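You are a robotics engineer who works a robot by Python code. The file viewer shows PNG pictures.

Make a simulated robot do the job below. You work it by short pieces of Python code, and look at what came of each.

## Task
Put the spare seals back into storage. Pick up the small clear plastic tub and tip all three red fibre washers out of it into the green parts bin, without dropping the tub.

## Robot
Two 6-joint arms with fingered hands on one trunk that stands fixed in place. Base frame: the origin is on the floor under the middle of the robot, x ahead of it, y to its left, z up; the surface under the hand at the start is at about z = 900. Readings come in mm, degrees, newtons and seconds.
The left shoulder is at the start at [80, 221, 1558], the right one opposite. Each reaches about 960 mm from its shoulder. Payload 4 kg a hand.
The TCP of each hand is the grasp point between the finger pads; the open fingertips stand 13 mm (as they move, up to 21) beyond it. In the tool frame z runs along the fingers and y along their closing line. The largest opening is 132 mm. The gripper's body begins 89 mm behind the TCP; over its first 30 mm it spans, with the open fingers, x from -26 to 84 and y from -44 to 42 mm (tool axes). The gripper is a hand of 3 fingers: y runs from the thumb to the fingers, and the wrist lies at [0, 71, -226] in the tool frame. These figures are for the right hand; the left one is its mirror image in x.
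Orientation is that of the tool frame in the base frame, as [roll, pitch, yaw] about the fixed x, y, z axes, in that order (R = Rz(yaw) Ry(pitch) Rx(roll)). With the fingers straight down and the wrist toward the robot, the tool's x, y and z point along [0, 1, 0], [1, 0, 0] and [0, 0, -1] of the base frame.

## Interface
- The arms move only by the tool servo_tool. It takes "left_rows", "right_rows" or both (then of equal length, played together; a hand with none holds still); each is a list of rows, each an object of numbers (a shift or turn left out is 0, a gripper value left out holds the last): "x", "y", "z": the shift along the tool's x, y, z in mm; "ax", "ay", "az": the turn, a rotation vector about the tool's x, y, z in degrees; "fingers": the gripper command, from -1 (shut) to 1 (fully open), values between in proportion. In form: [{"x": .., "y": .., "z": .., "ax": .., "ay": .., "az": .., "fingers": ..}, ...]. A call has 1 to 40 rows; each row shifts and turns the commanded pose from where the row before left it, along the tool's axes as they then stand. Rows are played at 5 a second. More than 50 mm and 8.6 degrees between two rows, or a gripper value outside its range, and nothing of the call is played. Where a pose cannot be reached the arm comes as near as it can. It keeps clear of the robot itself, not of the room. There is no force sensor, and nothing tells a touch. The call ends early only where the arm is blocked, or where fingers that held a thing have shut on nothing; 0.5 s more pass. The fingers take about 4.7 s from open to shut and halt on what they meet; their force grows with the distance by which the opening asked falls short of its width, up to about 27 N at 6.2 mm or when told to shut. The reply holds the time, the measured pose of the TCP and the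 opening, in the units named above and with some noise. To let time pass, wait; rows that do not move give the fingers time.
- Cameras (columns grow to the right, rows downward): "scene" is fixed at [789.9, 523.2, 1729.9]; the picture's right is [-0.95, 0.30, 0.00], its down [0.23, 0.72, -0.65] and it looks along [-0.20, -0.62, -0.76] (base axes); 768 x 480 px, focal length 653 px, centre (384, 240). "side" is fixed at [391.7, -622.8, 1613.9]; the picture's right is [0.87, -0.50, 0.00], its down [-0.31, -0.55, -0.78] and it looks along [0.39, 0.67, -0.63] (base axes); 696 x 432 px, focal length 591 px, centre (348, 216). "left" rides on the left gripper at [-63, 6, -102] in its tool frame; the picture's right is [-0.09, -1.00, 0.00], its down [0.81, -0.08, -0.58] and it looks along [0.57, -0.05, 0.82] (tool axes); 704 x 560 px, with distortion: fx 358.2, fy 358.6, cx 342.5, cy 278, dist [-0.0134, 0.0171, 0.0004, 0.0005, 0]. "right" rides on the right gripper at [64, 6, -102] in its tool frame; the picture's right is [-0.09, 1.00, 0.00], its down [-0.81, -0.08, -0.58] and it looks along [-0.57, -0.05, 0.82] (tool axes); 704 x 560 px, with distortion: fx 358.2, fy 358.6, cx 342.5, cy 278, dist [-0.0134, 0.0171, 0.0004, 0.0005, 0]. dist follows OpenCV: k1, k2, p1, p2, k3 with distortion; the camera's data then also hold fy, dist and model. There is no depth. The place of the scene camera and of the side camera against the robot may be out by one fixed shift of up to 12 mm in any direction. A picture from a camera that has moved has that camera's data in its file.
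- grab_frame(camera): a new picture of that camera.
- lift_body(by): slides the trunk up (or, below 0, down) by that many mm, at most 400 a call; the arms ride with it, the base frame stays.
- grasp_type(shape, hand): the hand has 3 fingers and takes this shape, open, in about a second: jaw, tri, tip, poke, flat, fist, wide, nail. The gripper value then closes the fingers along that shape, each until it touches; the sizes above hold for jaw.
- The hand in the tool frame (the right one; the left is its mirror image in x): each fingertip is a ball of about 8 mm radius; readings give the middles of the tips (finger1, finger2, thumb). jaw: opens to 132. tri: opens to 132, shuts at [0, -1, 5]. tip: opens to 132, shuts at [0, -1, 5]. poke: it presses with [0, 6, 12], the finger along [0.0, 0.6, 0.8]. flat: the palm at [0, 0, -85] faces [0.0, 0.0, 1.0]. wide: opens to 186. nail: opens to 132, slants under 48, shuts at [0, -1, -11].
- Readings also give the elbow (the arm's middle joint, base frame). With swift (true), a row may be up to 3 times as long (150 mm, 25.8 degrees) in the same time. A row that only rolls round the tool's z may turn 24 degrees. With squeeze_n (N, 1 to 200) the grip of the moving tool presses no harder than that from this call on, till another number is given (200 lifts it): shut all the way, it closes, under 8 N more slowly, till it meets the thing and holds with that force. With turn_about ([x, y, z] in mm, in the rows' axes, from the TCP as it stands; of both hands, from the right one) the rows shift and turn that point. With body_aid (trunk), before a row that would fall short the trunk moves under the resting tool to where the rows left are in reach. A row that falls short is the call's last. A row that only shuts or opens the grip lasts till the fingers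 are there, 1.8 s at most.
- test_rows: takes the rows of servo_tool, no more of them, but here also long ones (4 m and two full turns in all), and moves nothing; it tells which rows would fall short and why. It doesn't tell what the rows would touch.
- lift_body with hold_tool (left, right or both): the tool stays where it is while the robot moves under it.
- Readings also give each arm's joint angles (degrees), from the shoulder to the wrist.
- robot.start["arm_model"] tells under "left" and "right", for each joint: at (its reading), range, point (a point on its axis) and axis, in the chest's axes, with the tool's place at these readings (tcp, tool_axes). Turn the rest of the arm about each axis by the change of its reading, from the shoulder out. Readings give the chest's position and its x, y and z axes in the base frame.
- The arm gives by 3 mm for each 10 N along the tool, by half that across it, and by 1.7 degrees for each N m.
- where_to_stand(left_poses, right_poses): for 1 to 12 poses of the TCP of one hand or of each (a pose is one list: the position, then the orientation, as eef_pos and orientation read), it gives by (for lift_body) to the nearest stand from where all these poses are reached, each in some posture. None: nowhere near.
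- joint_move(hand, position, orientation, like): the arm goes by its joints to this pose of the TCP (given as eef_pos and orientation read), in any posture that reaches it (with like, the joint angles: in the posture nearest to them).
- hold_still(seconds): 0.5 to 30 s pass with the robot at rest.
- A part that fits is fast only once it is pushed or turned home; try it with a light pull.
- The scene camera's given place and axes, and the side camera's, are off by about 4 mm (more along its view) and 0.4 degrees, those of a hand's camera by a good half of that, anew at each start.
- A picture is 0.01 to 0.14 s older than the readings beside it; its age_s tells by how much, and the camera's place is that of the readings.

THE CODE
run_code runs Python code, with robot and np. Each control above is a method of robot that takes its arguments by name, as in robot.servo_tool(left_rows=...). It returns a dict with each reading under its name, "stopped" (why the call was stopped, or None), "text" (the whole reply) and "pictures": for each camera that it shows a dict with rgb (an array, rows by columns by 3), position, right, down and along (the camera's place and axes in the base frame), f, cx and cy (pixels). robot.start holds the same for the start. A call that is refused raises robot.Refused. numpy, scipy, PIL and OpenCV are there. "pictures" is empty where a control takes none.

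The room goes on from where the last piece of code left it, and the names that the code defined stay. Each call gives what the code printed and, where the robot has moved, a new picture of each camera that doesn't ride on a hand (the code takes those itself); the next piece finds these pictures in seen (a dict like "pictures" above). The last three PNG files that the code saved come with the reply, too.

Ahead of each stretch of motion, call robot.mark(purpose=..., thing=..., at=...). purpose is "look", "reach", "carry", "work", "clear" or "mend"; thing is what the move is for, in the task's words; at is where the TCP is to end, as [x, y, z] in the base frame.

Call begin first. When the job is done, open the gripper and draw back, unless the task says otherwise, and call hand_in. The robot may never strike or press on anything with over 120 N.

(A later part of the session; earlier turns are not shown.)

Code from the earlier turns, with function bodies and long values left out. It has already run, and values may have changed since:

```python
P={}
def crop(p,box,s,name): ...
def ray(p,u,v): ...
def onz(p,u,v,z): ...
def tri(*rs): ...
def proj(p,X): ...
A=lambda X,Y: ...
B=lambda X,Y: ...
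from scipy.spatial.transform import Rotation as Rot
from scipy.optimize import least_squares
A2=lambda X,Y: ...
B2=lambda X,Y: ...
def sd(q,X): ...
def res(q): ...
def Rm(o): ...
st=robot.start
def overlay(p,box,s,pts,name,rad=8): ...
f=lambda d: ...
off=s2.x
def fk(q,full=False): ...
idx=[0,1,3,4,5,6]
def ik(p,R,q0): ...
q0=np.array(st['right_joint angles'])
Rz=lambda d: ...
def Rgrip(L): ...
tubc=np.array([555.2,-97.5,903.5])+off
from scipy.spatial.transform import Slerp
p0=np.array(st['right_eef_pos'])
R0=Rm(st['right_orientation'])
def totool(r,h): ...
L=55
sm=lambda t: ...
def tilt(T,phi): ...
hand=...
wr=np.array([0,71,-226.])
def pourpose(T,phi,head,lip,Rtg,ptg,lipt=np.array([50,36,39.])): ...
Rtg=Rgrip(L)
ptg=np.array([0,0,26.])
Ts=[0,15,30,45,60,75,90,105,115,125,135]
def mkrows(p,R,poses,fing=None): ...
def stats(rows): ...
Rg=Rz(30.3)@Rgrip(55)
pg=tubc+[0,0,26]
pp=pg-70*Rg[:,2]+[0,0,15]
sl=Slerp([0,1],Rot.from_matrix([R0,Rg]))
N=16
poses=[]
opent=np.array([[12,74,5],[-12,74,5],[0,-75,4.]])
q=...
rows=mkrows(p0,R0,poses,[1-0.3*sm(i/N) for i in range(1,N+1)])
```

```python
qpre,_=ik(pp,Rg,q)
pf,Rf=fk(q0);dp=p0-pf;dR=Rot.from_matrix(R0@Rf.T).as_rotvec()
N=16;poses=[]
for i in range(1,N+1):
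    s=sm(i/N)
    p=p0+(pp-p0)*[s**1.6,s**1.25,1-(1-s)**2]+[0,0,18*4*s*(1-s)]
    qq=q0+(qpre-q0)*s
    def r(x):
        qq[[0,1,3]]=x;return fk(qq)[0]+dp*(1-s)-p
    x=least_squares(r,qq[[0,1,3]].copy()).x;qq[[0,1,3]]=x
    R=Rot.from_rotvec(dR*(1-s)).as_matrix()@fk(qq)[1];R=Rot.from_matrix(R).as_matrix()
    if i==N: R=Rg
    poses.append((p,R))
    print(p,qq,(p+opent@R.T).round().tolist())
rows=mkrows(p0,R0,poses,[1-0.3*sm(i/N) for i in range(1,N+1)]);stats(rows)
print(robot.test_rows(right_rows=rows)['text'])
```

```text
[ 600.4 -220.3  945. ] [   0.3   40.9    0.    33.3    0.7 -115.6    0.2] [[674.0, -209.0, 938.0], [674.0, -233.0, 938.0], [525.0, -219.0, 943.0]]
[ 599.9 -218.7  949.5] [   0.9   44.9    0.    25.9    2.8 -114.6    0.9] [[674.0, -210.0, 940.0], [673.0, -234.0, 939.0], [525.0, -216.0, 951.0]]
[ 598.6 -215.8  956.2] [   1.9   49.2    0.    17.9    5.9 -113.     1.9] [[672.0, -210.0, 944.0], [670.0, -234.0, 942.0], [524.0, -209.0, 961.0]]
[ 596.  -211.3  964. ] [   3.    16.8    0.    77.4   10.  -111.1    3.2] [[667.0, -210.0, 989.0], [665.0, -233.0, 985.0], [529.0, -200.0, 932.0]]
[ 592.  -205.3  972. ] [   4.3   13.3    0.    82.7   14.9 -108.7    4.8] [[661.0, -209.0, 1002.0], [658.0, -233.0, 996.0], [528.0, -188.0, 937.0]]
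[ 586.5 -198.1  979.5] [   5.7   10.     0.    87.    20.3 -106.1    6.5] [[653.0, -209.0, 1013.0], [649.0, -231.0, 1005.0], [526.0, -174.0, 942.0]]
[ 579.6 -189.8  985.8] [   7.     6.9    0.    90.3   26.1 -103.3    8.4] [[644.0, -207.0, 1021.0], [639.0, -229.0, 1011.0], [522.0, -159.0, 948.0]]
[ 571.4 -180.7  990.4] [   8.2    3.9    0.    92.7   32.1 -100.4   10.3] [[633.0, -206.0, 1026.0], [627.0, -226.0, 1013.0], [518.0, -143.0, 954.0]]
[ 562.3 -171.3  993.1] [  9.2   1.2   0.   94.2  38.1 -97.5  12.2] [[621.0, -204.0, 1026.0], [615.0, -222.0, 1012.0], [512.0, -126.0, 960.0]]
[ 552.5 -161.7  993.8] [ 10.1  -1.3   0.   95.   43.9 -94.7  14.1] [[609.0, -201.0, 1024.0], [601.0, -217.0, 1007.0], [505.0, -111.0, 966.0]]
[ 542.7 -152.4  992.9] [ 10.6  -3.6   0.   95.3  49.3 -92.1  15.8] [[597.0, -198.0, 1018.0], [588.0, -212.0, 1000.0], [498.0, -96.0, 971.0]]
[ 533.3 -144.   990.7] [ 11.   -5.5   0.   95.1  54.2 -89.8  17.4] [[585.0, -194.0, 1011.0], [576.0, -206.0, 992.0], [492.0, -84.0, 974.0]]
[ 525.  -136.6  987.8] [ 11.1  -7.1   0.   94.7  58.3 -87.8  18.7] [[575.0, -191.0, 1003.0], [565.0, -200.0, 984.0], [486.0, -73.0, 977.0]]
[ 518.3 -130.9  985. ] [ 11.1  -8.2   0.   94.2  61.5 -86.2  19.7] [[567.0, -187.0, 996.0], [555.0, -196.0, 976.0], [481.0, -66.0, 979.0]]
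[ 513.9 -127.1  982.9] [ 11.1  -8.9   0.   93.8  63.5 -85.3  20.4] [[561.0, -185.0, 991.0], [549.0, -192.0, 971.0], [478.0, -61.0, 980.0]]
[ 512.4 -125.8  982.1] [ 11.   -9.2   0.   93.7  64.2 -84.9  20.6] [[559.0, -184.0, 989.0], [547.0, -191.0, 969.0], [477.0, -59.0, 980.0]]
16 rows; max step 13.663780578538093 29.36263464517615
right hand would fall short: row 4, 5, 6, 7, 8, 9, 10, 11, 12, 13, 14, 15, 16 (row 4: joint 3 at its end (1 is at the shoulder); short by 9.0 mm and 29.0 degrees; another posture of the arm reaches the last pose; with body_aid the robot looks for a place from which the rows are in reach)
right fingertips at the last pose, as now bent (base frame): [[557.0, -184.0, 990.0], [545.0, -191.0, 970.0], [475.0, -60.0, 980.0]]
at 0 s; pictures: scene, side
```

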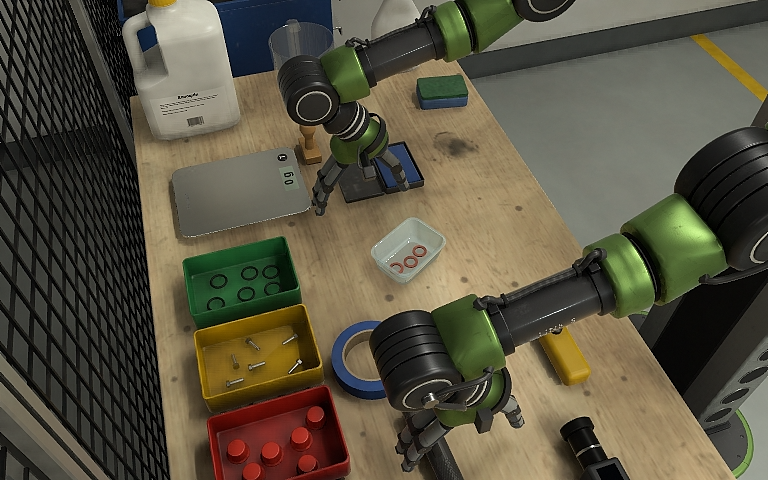

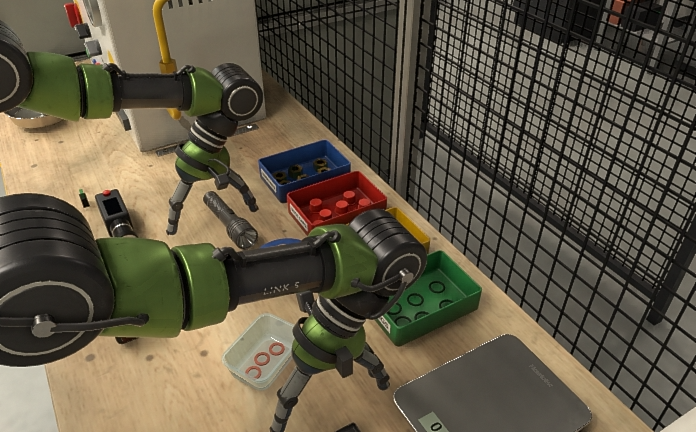

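```python
N=16;poses=[]
for i in range(1,N+1):
    s=sm(i/N)
    qq=q0+(qpre-q0)*s;qq[1]+=1.5*4*s*(1-s)
    p,R=fk(qq);p=p+dp*(1-s)
    R=Rot.from_rotvec(dR*(1-s)).as_matrix()@R;R=Rot.from_matrix(R).as_matrix()
    if i==N: p,R=pp,Rg
    poses.append((p,R))
    print(p,qq,(p+opent@R.T).round().tolist())
rows=mkrows(p0,R0,poses,[1-0.3*sm(i/N) for i in range(1,N+1)]);stats(rows)
print(robot.test_rows(right_rows=rows)['text'])
```

```text
[ 600.6 -219.1  941.5] [   0.1   38.3    0.    37.9    0.7 -115.6    0.2] [[675.0, -208.0, 937.0], [675.0, -232.0, 937.0], [526.0, -218.0, 937.0]]
[ 600.8 -214.9  936.5] [   0.5   37.     0.    39.7    2.8 -114.6    0.9] [[675.0, -205.0, 934.0], [674.0, -229.0, 933.0], [526.0, -212.0, 930.0]]
[ 600.7 -208.3  929.7] [   1.    34.9    0.    42.5    5.9 -113.     1.9] [[676.0, -201.0, 931.0], [674.0, -225.0, 929.0], [526.0, -203.0, 921.0]]
[ 600.1 -199.9  922.4] [   1.7   32.1    0.    46.1   10.  -111.1    3.2] [[675.0, -197.0, 927.0], [672.0, -221.0, 924.0], [527.0, -190.0, 910.0]]
[ 598.5 -190.1  916. ] [   2.6   28.7    0.    50.4   14.9 -108.7    4.8] [[673.0, -192.0, 925.0], [669.0, -216.0, 920.0], [527.0, -175.0, 901.0]]
[ 595.3 -179.7  911.7] [   3.5   24.9    0.    55.1   20.3 -106.1    6.5] [[669.0, -188.0, 924.0], [664.0, -210.0, 917.0], [526.0, -158.0, 894.0]]
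[ 590.4 -169.2  910.5] [   4.5   20.7    0.    60.2   26.1 -103.3    8.4] [[662.0, -185.0, 926.0], [656.0, -206.0, 917.0], [524.0, -140.0, 891.0]]
[ 583.3 -159.2  912.9] [   5.5   16.3    0.    65.5   32.1 -100.4   10.3] [[653.0, -182.0, 930.0], [645.0, -202.0, 919.0], [521.0, -123.0, 893.0]]
[ 574.3 -150.3  918.8] [  6.5  11.8   0.   70.8  38.1 -97.5  12.2] [[641.0, -181.0, 937.0], [632.0, -199.0, 924.0], [516.0, -107.0, 900.0]]
[ 563.7 -142.8  927.8] [  7.5   7.3   0.   75.9  43.9 -94.7  14.1] [[626.0, -180.0, 945.0], [617.0, -196.0, 931.0], [510.0, -93.0, 910.0]]
[ 552.  -136.9  938.9] [  8.5   3.    0.   80.6  49.3 -92.1  15.8] [[611.0, -181.0, 955.0], [600.0, -194.0, 939.0], [503.0, -82.0, 924.0]]
[ 540.3 -132.4  951.1] [  9.3  -0.9   0.   84.9  54.2 -89.8  17.4] [[595.0, -181.0, 965.0], [584.0, -193.0, 947.0], [496.0, -73.0, 940.0]]
[ 529.4 -129.3  962.8] [ 10.   -4.3   0.   88.5  58.3 -87.8  18.7] [[581.0, -182.0, 974.0], [570.0, -192.0, 956.0], [489.0, -67.0, 955.0]]
[ 520.5 -127.3  972.8] [ 10.6  -6.9   0.   91.3  61.5 -86.2  19.7] [[570.0, -183.0, 982.0], [558.0, -192.0, 963.0], [483.0, -63.0, 968.0]]
[ 514.5 -126.2  979.6] [ 10.9  -8.6   0.   93.1  63.5 -85.3  20.4] [[562.0, -184.0, 987.0], [550.0, -191.0, 968.0], [479.0, -60.0, 977.0]]
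[ 512.4 -125.8  982.1] [ 11.   -9.2   0.   93.7  64.2 -84.9  20.6] [[559.0, -184.0, 989.0], [547.0, -191.0, 969.0], [477.0, -59.0, 980.0]]
16 rows; max step 17.482655542977042 7.4916837899105575
every row is in reach
right fingertips at the last pose, as now bent (base frame): [[557.0, -184.0, 989.0], [545.0, -191.0, 970.0], [475.0, -60.0, 980.0]]
at 0 s; pictures: scene, side
```

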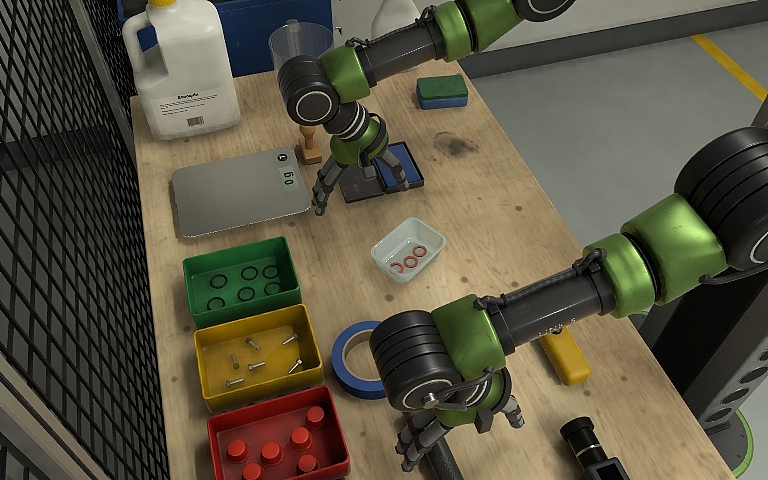

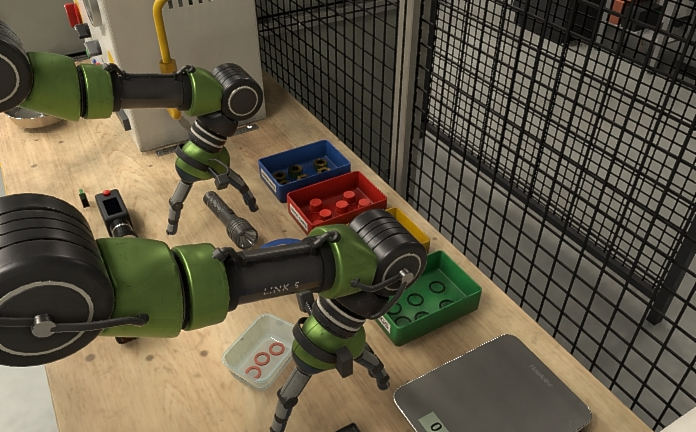

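```python
N=16;poses=[]
for i in range(1,N+1):
    s=sm(i/N)
    qq=q0+(qpre-q0)*s;qq[5]=q0[5]+(qpre[5]-q0[5])*(0.35*s+0.65*s*s)
    zt=p0[2]+(pp[2]-p0[2])*(1-(1-s)**2)+10*4*s*(1-s)
    def r(x):
        qq[1]=x[0];return fk(qq)[0][2]+dp[2]*(1-s)-zt
    qq[1]=least_squares(r,[qq[1]]).x[0]
    p,R=fk(qq);p=p+dp*(1-s)
    R=Rot.from_rotvec(dR*(1-s)).as_matrix()@R;R=Rot.from_matrix(R).as_matrix()
    if i==N: p,R=pp,Rg
    poses.append((p,R))
    print(p,qq,(p+opent@R.T).round().tolist())
rows=mkrows(p0,R0,poses,[1-0.3*sm(i/N) for i in range(1,N+1)]);stats(rows)
print(robot.test_rows(right_rows=rows)['text'])
```

```text
[ 603.1 -219.1  944.6] [   0.1   38.6    0.    37.9    0.7 -115.8    0.2] [[677.0, -208.0, 940.0], [677.0, -232.0, 940.0], [528.0, -218.0, 940.0]]
[ 610.2 -215.   948.2] [   0.5   38.2    0.    39.7    2.8 -115.4    0.9] [[685.0, -205.0, 946.0], [684.0, -229.0, 945.0], [535.0, -212.0, 942.0]]
[ 619.9 -208.7  953.5] [   1.    37.3    0.    42.5    5.9 -114.7    1.9] [[695.0, -202.0, 955.0], [693.0, -225.0, 953.0], [546.0, -203.0, 944.0]]
[ 630.4 -200.8  959.8] [   1.7   35.9    0.    46.1   10.  -113.7    3.2] [[705.0, -197.0, 966.0], [703.0, -221.0, 963.0], [557.0, -191.0, 946.0]]
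[ 639.8 -191.9  966.3] [   2.6   34.     0.    50.4   14.9 -112.3    4.8] [[714.0, -193.0, 977.0], [711.0, -216.0, 972.0], [568.0, -177.0, 949.0]]
[ 646.3 -182.3  972.6] [   3.5   31.3    0.    55.1   20.3 -110.5    6.5] [[720.0, -189.0, 988.0], [715.0, -211.0, 981.0], [577.0, -162.0, 952.0]]
[ 648.3 -172.7  978.1] [   4.5   28.     0.    60.2   26.1 -108.2    8.4] [[720.0, -185.0, 997.0], [715.0, -207.0, 988.0], [582.0, -146.0, 955.0]]
[ 644.9 -163.4  982.4] [   5.5   24.     0.    65.5   32.1 -105.4   10.3] [[714.0, -183.0, 1004.0], [708.0, -203.0, 993.0], [582.0, -130.0, 959.0]]
[ 635.5 -154.7  985.3] [   6.5   19.4    0.    70.8   38.1 -102.4   12.2] [[702.0, -182.0, 1008.0], [695.0, -200.0, 994.0], [576.0, -115.0, 962.0]]
[ 620.4 -147.1  986.9] [  7.5  14.4   0.   75.9  43.9 -99.1  14.1] [[684.0, -181.0, 1009.0], [676.0, -198.0, 994.0], [565.0, -101.0, 966.0]]
[ 600.5 -140.6  987.2] [  8.5   9.    0.   80.6  49.3 -95.7  15.8] [[660.0, -181.0, 1007.0], [651.0, -196.0, 990.0], [550.0, -88.0, 969.0]]
[ 577.5 -135.3  986.4] [  9.3   3.7   0.   84.9  54.2 -92.4  17.4] [[634.0, -182.0, 1004.0], [624.0, -194.0, 985.0], [531.0, -78.0, 972.0]]
[ 553.9 -131.3  985.1] [ 10.   -1.2   0.   88.5  58.3 -89.5  18.7] [[607.0, -183.0, 999.0], [596.0, -193.0, 980.0], [512.0, -70.0, 975.0]]
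[ 532.9 -128.3  983.7] [ 10.6  -5.4   0.   91.3  61.5 -87.1  19.7] [[583.0, -184.0, 994.0], [571.0, -192.0, 975.0], [494.0, -64.0, 978.0]]
[ 517.9 -126.5  982.6] [ 10.9  -8.2   0.   93.1  63.5 -85.5  20.4] [[566.0, -184.0, 990.0], [554.0, -191.0, 971.0], [482.0, -61.0, 979.0]]
[ 512.4 -125.8  982.1] [ 11.   -9.2   0.   93.7  64.2 -84.9  20.6] [[559.0, -184.0, 989.0], [547.0, -191.0, 969.0], [477.0, -59.0, 980.0]]
16 rows; max step 23.958551266369927 7.337297177838918
every row is in reach
right fingertips at the last pose, as now bent (base frame): [[557.0, -185.0, 990.0], [545.0, -192.0, 970.0], [475.0, -60.0, 980.0]]
at 0 s; pictures: scene, side
```

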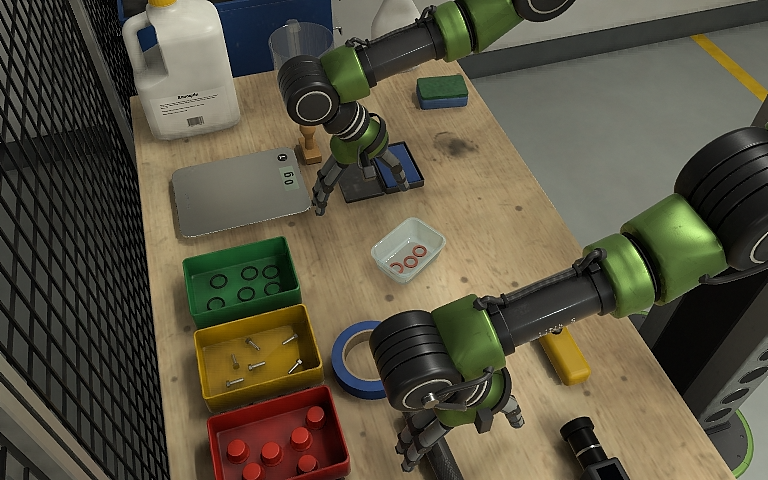

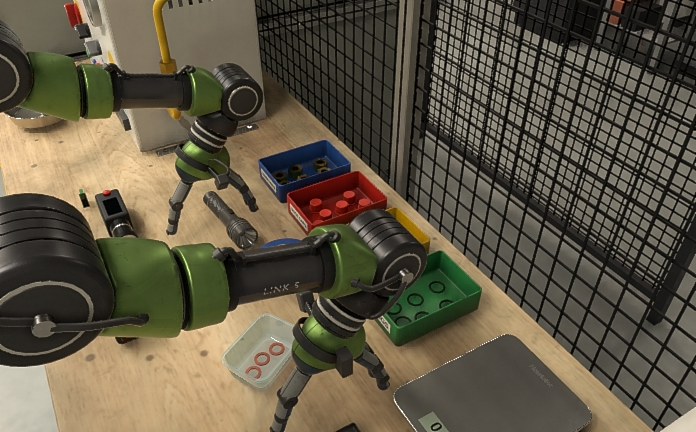

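```python
def qpath(s,c):
    qq=q0+(qpre-q0)*s;qq[idx]+=s*(1-s)*(c[:6]+c[6:12]*(2*s-1)+c[12:]*(2*s-1)**2);return qq
def pose_s(s,c):
    qq=qpath(s,c);p,R=fk(qq);return p+dp*(1-s),Rot.from_matrix(Rot.from_rotvec(dR*(1-s)).as_matrix()@R).as_matrix(),qq
S=np.linspace(0,1,15)
def cost(c):
    out=[];pr=None
    for s in S:
        p,R,qq=pose_s(s,c)
        if pr is not None:
            out+=list(p-pr[0])+list(150*Rot.from_matrix(R@pr[1].T).as_rotvec())+list(0.7*(qq-pr[2]))
            out.append(20*max(0,-115.9+min(s*14,2.0)-qq[5]))
            zmin=(p+opent@R.T)[:,2].min()
            out.append(3*max(0,938+25*min(1,s/0.4)-zmin))
        pr=(p,R,qq)
    return np.array(out)
c=least_squares(cost,np.zeros(18),max_nfev=40).x
poses=[]
for i in range(1,N+1):
    p,R,qq=pose_s(sm(i/N),c)
    if i==N: p,R=pp,Rg
    poses.append((p,R));print(p,qq,(p+opent@R.T).round().tolist())
rows=mkrows(p0,R0,poses,[1-0.3*sm(i/N) for i in range(1,N+1)]);stats(rows)
print(robot.test_rows(right_rows=rows)['text'])
```

```text
[ 602.5 -219.   943.9] [   0.3   39.     0.    37.     1.3 -115.6    0.5] [[677.0, -208.0, 939.0], [676.0, -232.0, 939.0], [528.0, -218.0, 940.0]]
[ 607.6 -214.6  945.7] [   1.1   39.4    0.    36.8    4.7 -114.9    2. ] [[682.0, -207.0, 942.0], [681.0, -231.0, 941.0], [533.0, -209.0, 941.0]]
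[ 613.8 -208.2  949. ] [   2.3   39.2    0.    37.5    9.8 -114.3    4.3] [[689.0, -206.0, 947.0], [686.0, -230.0, 944.0], [540.0, -197.0, 943.0]]
[ 619.  -200.7  953.5] [   3.7   38.     0.    40.1   16.  -114.     7.2] [[694.0, -206.0, 953.0], [689.0, -228.0, 949.0], [546.0, -183.0, 947.0]]
[ 620.8 -192.8  958.6] [   5.1   35.3    0.    45.    22.7 -114.    10.5] [[695.0, -205.0, 960.0], [688.0, -226.0, 953.0], [550.0, -168.0, 952.0]]
[ 617.  -184.9  963.8] [   6.5   31.2    0.    51.9   29.3 -114.    13.9] [[690.0, -203.0, 966.0], [681.0, -224.0, 958.0], [549.0, -153.0, 957.0]]
[ 607.  -176.9  968.5] [   7.8   25.9    0.    59.9   35.5 -113.4   17. ] [[678.0, -201.0, 972.0], [668.0, -220.0, 962.0], [542.0, -139.0, 962.0]]
[ 592.5 -168.8  972.4] [   9.    20.1    0.    68.    41.  -111.9   19.6] [[661.0, -198.0, 978.0], [651.0, -216.0, 965.0], [531.0, -126.0, 966.0]]
[ 576.4 -160.5  975.3] [  10.    14.2    0.    75.3   45.8 -109.    21.5] [[642.0, -196.0, 982.0], [631.0, -211.0, 968.0], [519.0, -113.0, 968.0]]
[ 561.2 -152.5  977.1] [  10.7    8.6    0.    81.2   50.  -105.    22.6] [[624.0, -193.0, 985.0], [612.0, -207.0, 969.0], [508.0, -100.0, 970.0]]
[ 548.2 -145.4  978. ] [  11.2    3.6    0.    85.6   53.6 -100.2   23. ] [[607.0, -191.0, 986.0], [595.0, -203.0, 970.0], [499.0, -89.0, 972.0]]
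[ 537.3 -139.3  978.4] [ 11.4  -0.6   0.   88.7  56.9 -95.4  22.7] [[593.0, -190.0, 987.0], [580.0, -200.0, 969.0], [493.0, -79.0, 973.0]]
[ 527.9 -134.2  979.1] [ 11.4  -4.1   0.   90.8  59.7 -91.   22.1] [[580.0, -188.0, 987.0], [568.0, -197.0, 969.0], [487.0, -71.0, 975.0]]
[ 520.1 -130.   980.2] [ 11.3  -6.8   0.   92.4  62.1 -87.7  21.4] [[569.0, -186.0, 988.0], [557.0, -194.0, 969.0], [483.0, -65.0, 977.0]]
[ 514.5 -127.   981.5] [ 11.1  -8.6   0.   93.4  63.7 -85.6  20.8] [[562.0, -185.0, 989.0], [550.0, -192.0, 969.0], [479.0, -61.0, 979.0]]
[ 512.4 -125.8  982.1] [ 11.   -9.2   0.   93.7  64.2 -84.9  20.6] [[559.0, -184.0, 989.0], [547.0, -191.0, 969.0], [477.0, -59.0, 980.0]]
16 rows; max step 18.382991976726622 7.128869238394003
every row is in reach
right fingertips at the last pose, as now bent (base frame): [[557.0, -184.0, 990.0], [545.0, -191.0, 970.0], [475.0, -60.0, 980.0]]
at 0 s; pictures: scene, side
```

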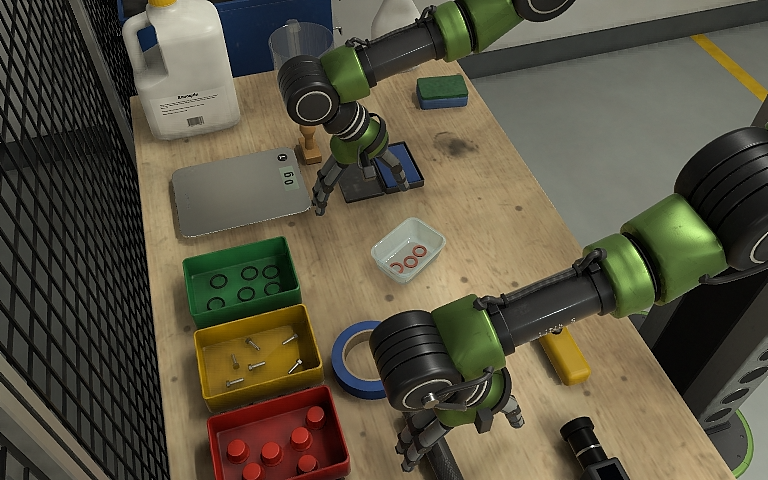

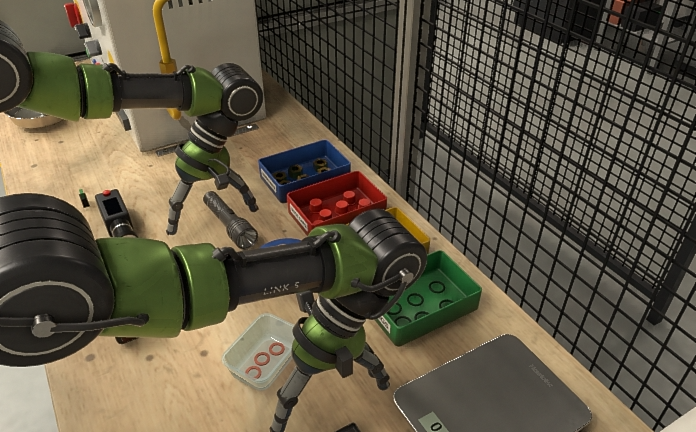

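```python
rows=mkrows(p0,R0,poses,[1-0.3*sm((i-8)/8) for i in range(1,N+1)])
robot.mark(purpose='reach',thing='small clear plastic tub',at=pg.tolist())
r=robot.servo_tool(right_rows=rows);print(r['text'])
cp,cR=pp.copy(),Rg.copy()
H1=robot.grab_frame(camera='right')['pictures']['right']
def rim(cx,cy,z,th,a=54.6,b=40.7,rr=15.7):
    pts=[]
    for k,(sx,sy) in enumerate([(1,1),(-1,1),(-1,-1),(1,-1)]):
        for t in np.radians(np.linspace(90*k,90*k+90,5)): pts.append([sx*(a-rr)+rr*np.cos(t),sy*(b-rr)+rr*np.sin(t),0])
    return np.array(pts)@Rz(th).T+[cx,cy,z]
overlay(H1,(0,0,704,560),2,rim(tubc[0],tubc[1],939.3,30.3),'r.png',rad=.5)
```

```text
t: 4.5
left_eef_pos: [599.0, 220.5, 942.1]
left_orientation: [-179.9, 0.0, 90.0]
left_width: 131.9
left_shape: jaw
left_fingertips: [[-12.0, 73.3, 4.6], [12.0, 73.8, 5.5], [-0.1, -74.8, 3.3]]
left_joint angles: [0.0, 39.2, 0.0, 36.3, 0.0, -115.5, 0.0]
left_elbow: [348.1, 221.3, 1292.2]
right_eef_pos: [509.9, -126.0, 984.0]
right_orientation: [179.9, -54.8, 30.5]
right_width: 111.8
right_shape: jaw
right_fingertips: [[11.8, 63.1, 4.8], [-12.2, 63.9, 4.8], [-0.3, -64.2, 4.1]]
right_joint angles: [10.9, -9.9, 0.0, 94.7, 64.1, -85.0, 20.7]
right_elbow: [53.2, -216.0, 1179.6]
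right joints allow a turn about the tool's z of: [120.0, -210.0]
trunk travel left (down, up): [-811.0, 29.0]
chest position: [2.9, 0.7, 1558.1]
chest axes: [[1.0, 0.0, -0.0025], [0.0, 1.0, 0.0], [0.0025, 0.0, 1.0]]
at 4 s; pictures: scene, side, r.png
```

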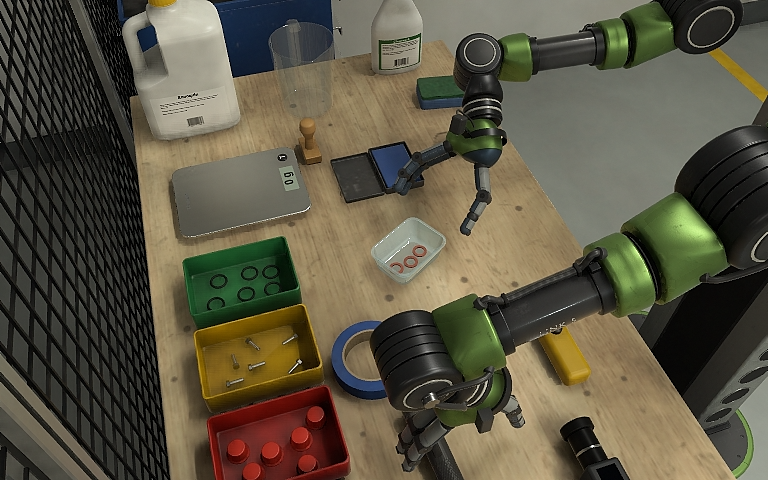

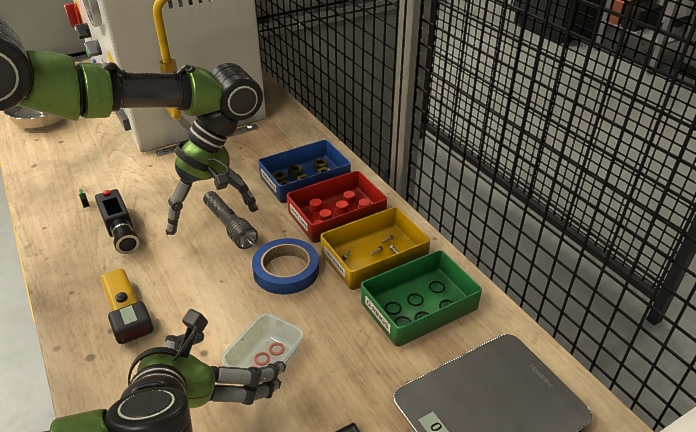

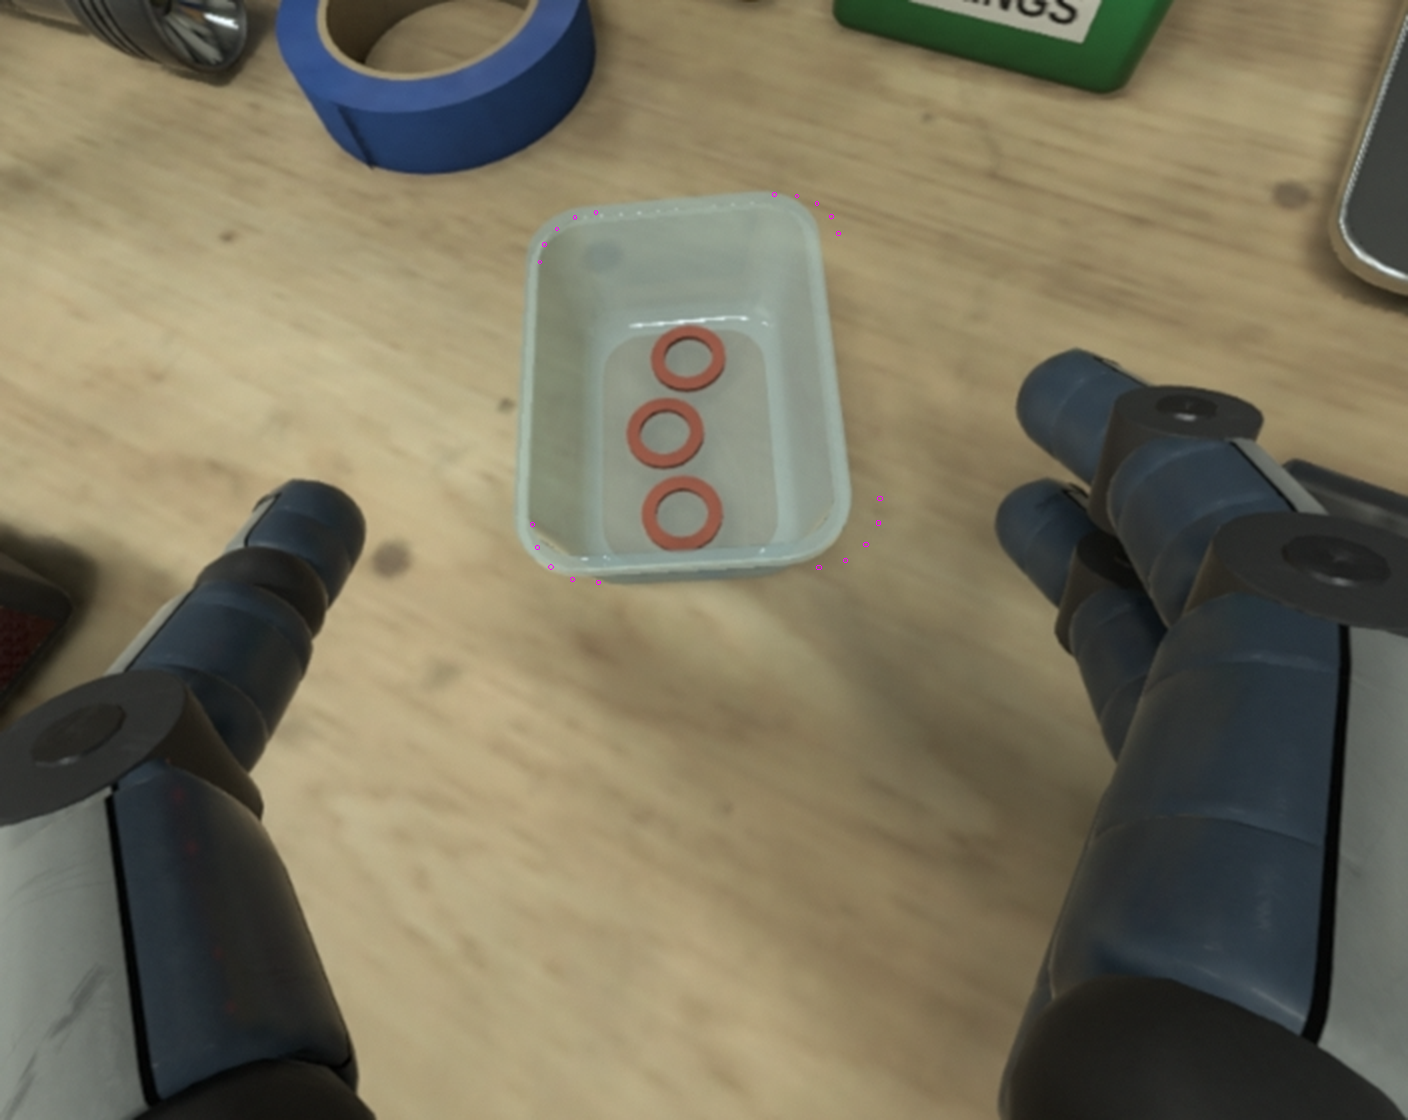

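```python
np.set_printoptions(precision=2,suppress=True)
pts=np.array([[530.9,-108.4,909.5],[551.9,-91.5,908.7],[578,-86.1,909],[482,-35.7,904],[604.6,-37.6,903.5],[541.4,-38.5,903.6]])
k4=A2(728,22);k4=k4[0]+k4[1]*(903.3-k4[0][2])/k4[1][2];pts=np.vstack([pts,k4])
uv=np.array([(682,513),(665,432),(688,358),(391,559),(602,257),(506,405),(1290,193)])/2
s3=least_squares(lambda d:(proj(H1,pts+d)-uv).ravel(),off);print(s3.x,s3.fun)
rh=np.array([(528,255),(522,380),(516,510),(525,548),(560,573),(600,575),(700,568),(790,561),(830,543),(850,500),(836,370),(820,235),(805,205),(770,192),(680,198),(590,206),(550,220)])/2
for z in [936,938,940]:
    X=np.array([onz(H1,*u,z) for u in rh]);s=least_squares(lambda q:sd(q,X),[560,-94,.5,54,40,14]);print(z,s.x,np.degrees(s.x[2]),s.fun.std())
pm=np.array(r['right_eef_pos']);Rmm=Rm(r['right_orientation'])
tp=pm+np.array(r['right_fingertips'])@Rmm.T
overlay(H1,(0,0,704,560),2,tp,'r.png',rad=8)
crop(seen['side'],(340,230,500,360),6,'b.png')
overlay(seen['scene'],(360,100,530,290),6,tp-s3.x,'a.png')
```

```text
[ 7.19  6.27 -4.91] [-0.49 -1.14 -0.52 -0.23 -0.08 -0.12  0.72 -1.06 -0.98  0.65 -0.36 -0.55
  1.7   2.74]
936 [563.19 -90.34   0.51  55.92  40.59  16.75] 29.47344507043913 0.24401980948557936
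938 [562.05 -91.14   0.51  55.21  40.07  16.54] 29.473445528953 0.24091917657858422
940 [560.9  -91.95   0.51  54.49  39.56  16.32] 29.473445668917023 0.2378185436751309
at 4 s; pictures: r.png, b.png, a.png
```

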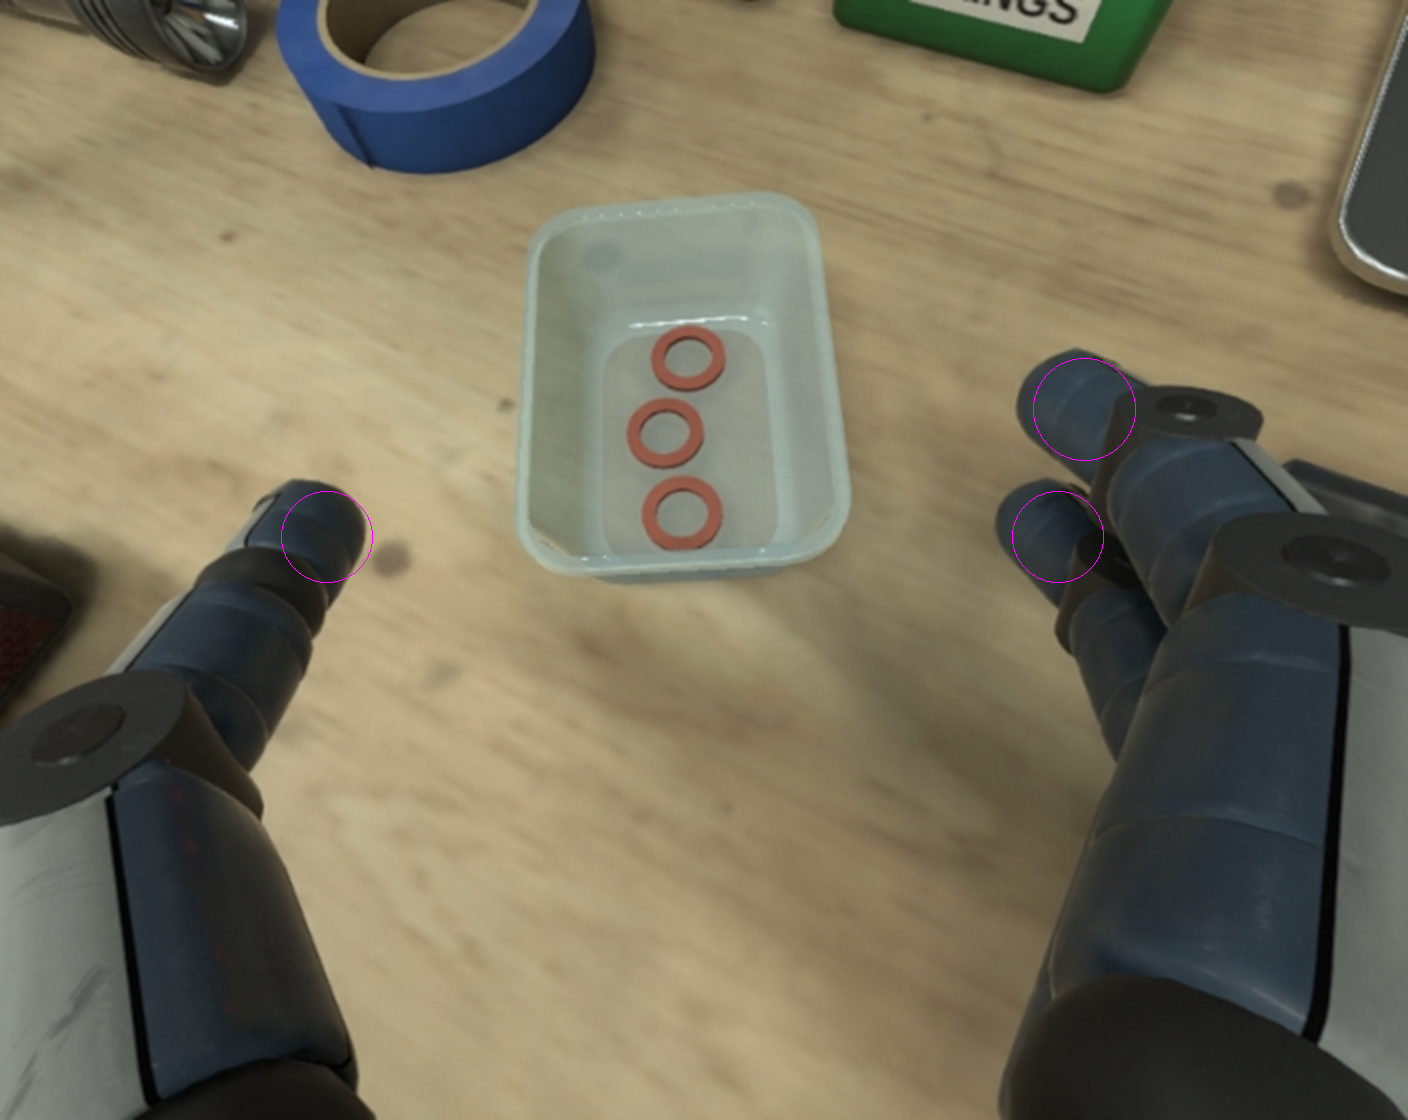

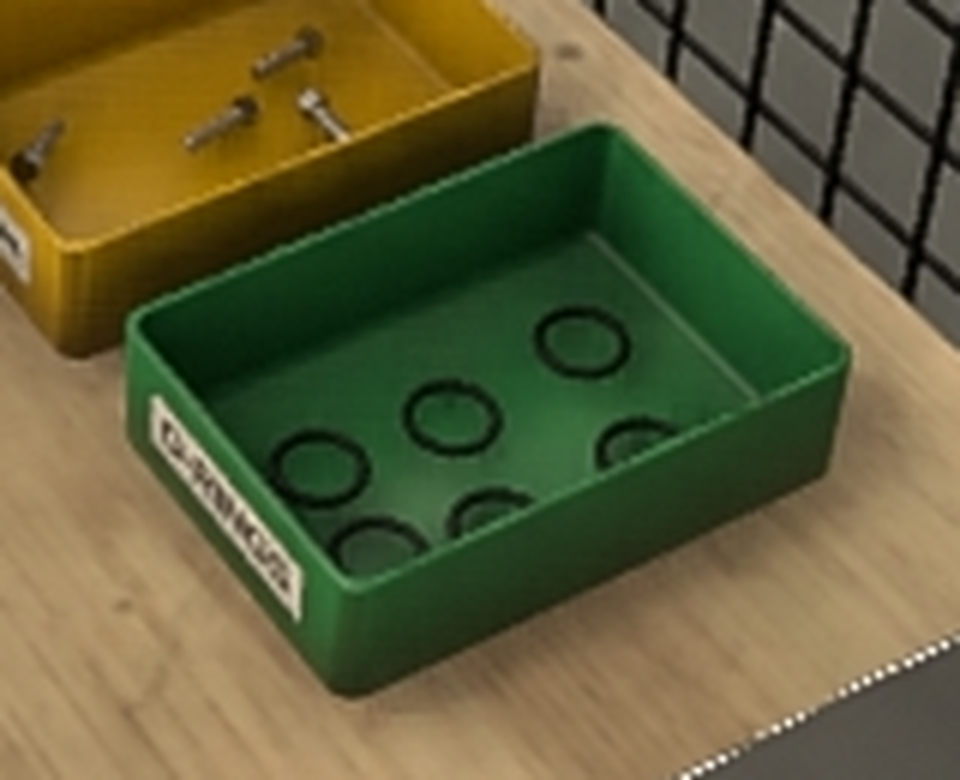

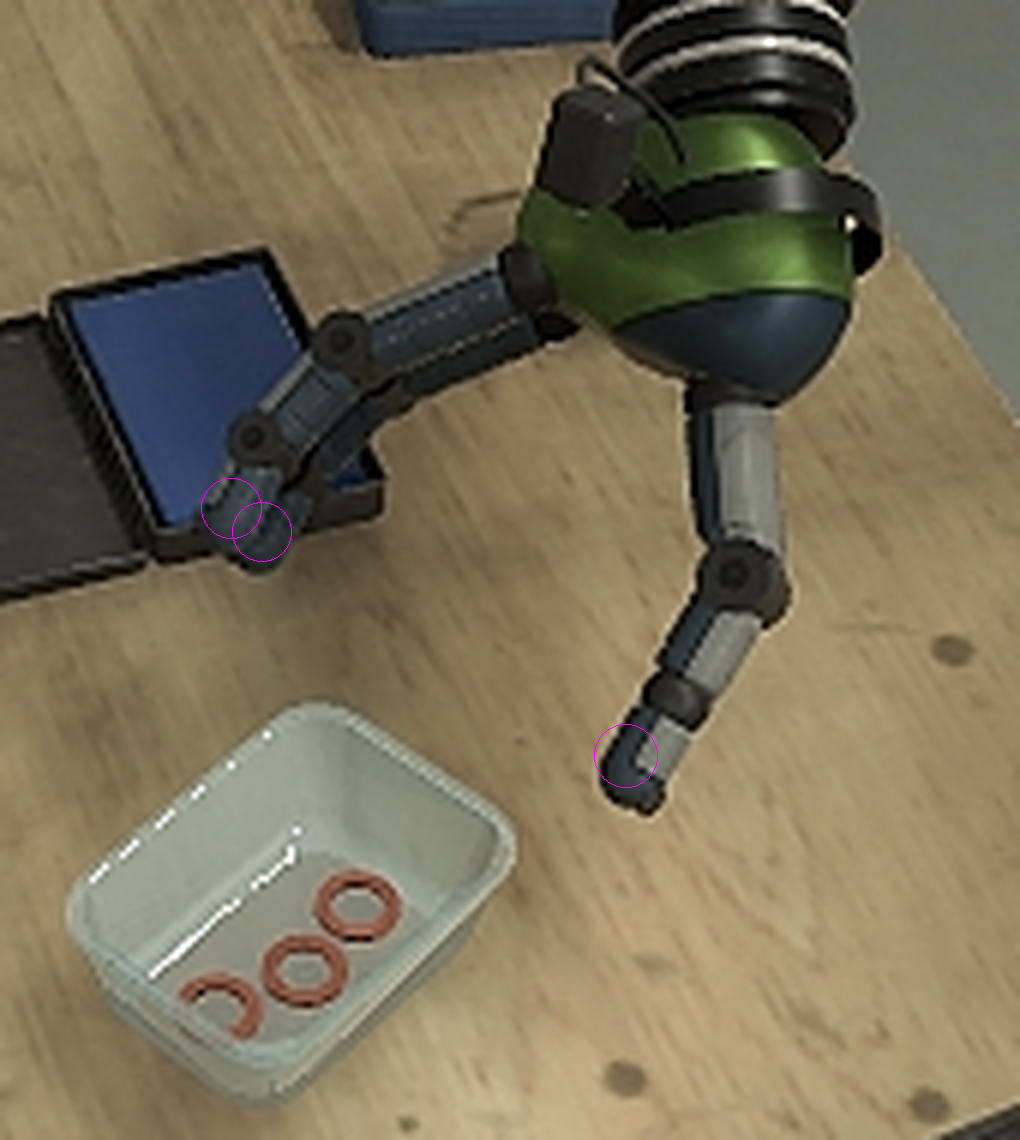

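```python
def meas(n=4):
    ps=[];Rs=[]
    for _ in range(n):
        g=robot.grab_frame(camera='right');ps.append(g['right_eef_pos']);Rs.append(Rm(g['right_orientation']))
    return np.mean(ps,0),Rot.from_matrix(Rs).mean().as_matrix(),g
try:
    pm,Rmm,g=meas();print(pm)
except Exception as ex: print('no readings with pictures',ex)
tubc=np.array([561.6,-93.7,900.]);yaw0=29.7
ptg=np.array([5,0,27.]);Rg=Rz(yaw0)@Rtg;pg=tubc+Rz(yaw0)@ptg
sl=Slerp([0,1],Rot.from_matrix([Rmm,Rg]));N=8
poses=[(pm+(pg-pm)*sm(i/N),sl(sm(i/N)).as_matrix()) for i in range(1,N+1)]
rows=mkrows(pm,Rmm,poses,[0.7-0.18*i/N for i in range(1,N+1)]);stats(rows)
robot.mark(purpose='reach',thing='small clear plastic tub',at=pg.tolist())
r=robot.servo_tool(right_rows=rows)
def show(r): print({k:r[k] for k in ['stopped','t','right_eef_pos','right_orientation','right_width','right_fingertips','right_joint angles','left_eef_pos','chest position']})
show(r);print(pg)
H2=robot.grab_frame(camera='right')['pictures']['right']
overlay(H2,(0,0,704,560),2,rim(tubc[0],tubc[1],938.5,yaw0,55,40,16.5),'r.png',rad=.5)
```

```text
no readings with pictures 'right_eef_pos'
8 rows; max step 16.004590365484727 0.137277954615273
{'stopped': None, 't': 6.6, 'right_eef_pos': [566.1, -91.3, 925.4], 'right_orientation': [180.0, -55.5, 29.6], 'right_width': 99.2, 'right_fingertips': [[11.9, 58.0, 5.3], [-11.3, 57.8, 4.9], [-0.4, -59.4, 4.9]], 'right_joint angles': [3.9, 0.1, 0.0, 74.2, 67.3, -73.5, 13.9], 'left_eef_pos': [598.9, 220.5, 942.0], 'chest position': [3.2, 0.8, 1558.1]}
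[565.94 -91.22 927.  ]
at 7 s; pictures: scene, side, r.png
```

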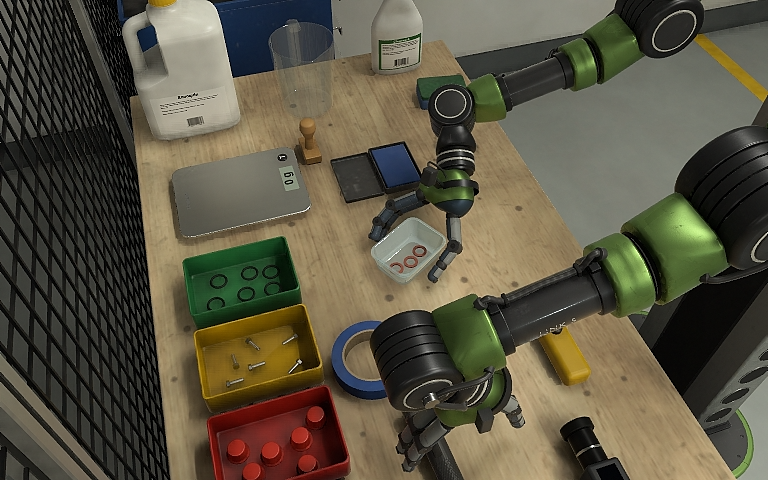

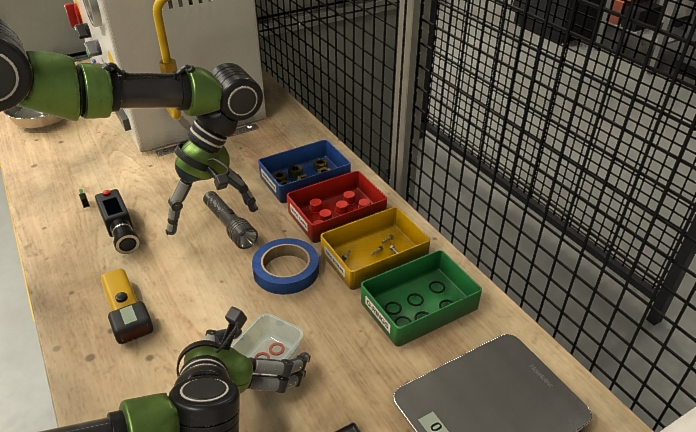

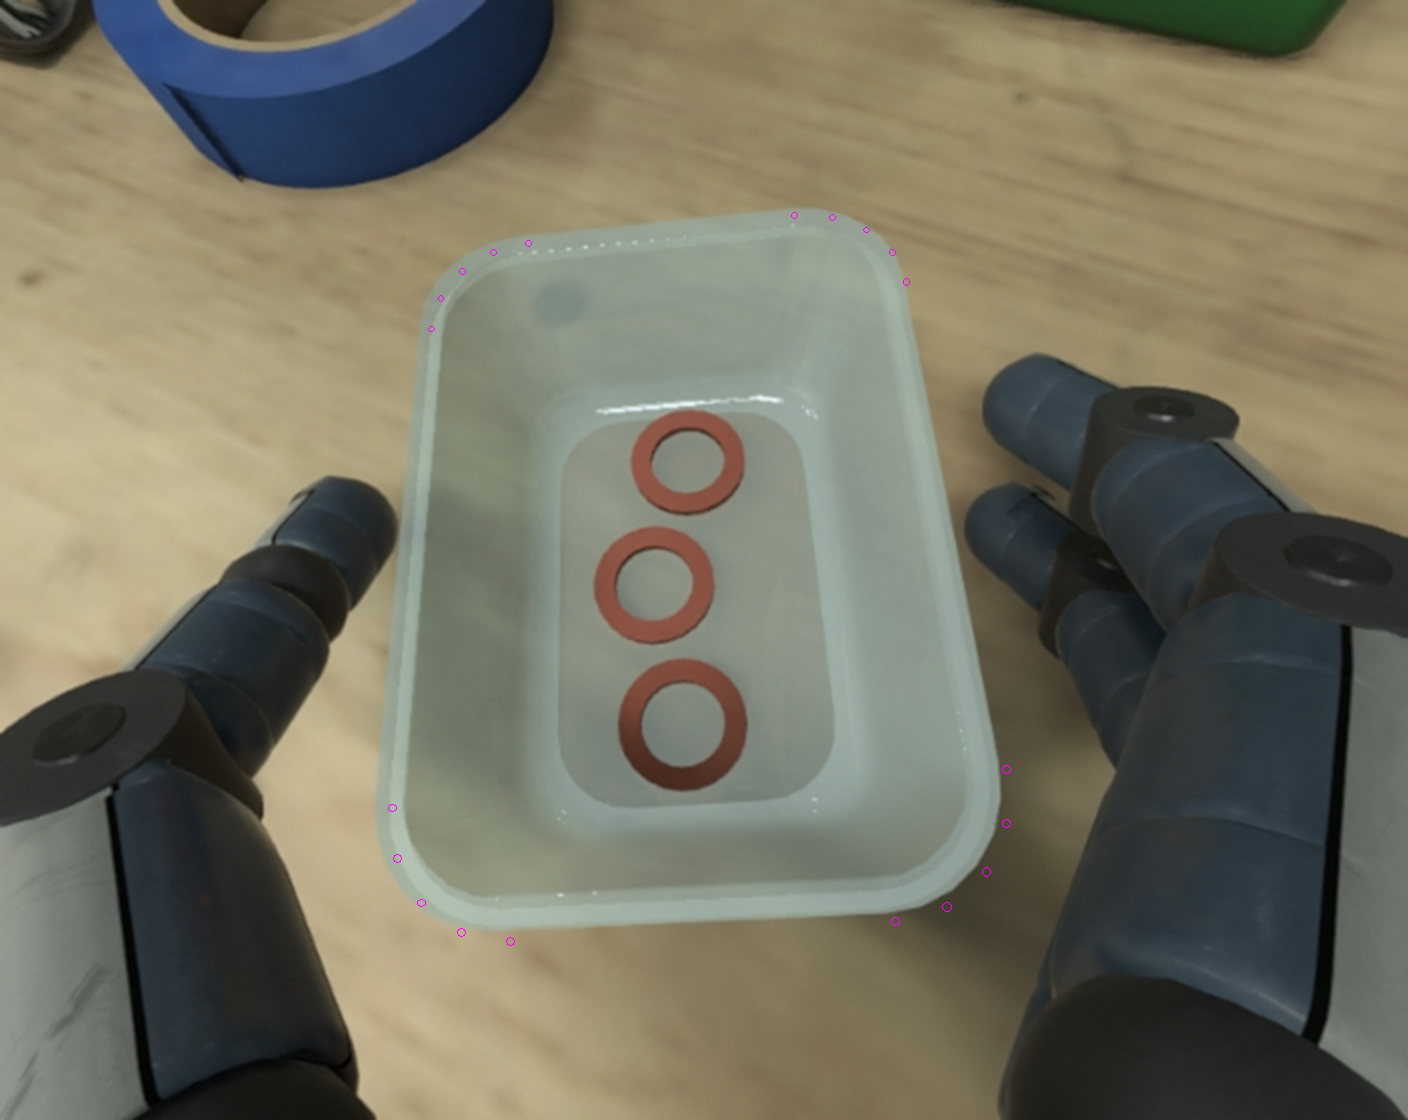

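```python
r=robot.servo_tool(right_rows=[dict(fingers=-1)],squeeze_n=10);show(r)
H3=robot.grab_frame(camera='right')['pictures']['right']
overlay(H3,(0,0,704,560),2,rim(tubc[0],tubc[1],938.5,yaw0,55,40,16.5),'r.png',rad=.5)
crop(robot.grab_frame(camera='scene')['pictures']['scene'],(350,170,490,300),7,'a.png')
crop(robot.grab_frame(camera='side')['pictures']['side'],(200,295,330,405),7,'b.png')
```

```text
{'stopped': None, 't': 8.7, 'right_eef_pos': [566.1, -91.3, 925.3], 'right_orientation': [180.0, -55.5, 29.6], 'right_width': 65.1, 'right_fingertips': [[11.6, 41.4, 4.6], [-11.9, 38.3, 4.9], [0.0, -42.3, 4.4]], 'right_joint angles': [3.9, 0.1, 0.0, 74.2, 67.2, -73.5, 14.0], 'left_eef_pos': [599.0, 220.5, 942.1], 'chest position': [3.2, 0.8, 1558.1]}
at 9 s; pictures: scene, side, r.png, a.png, b.png
```

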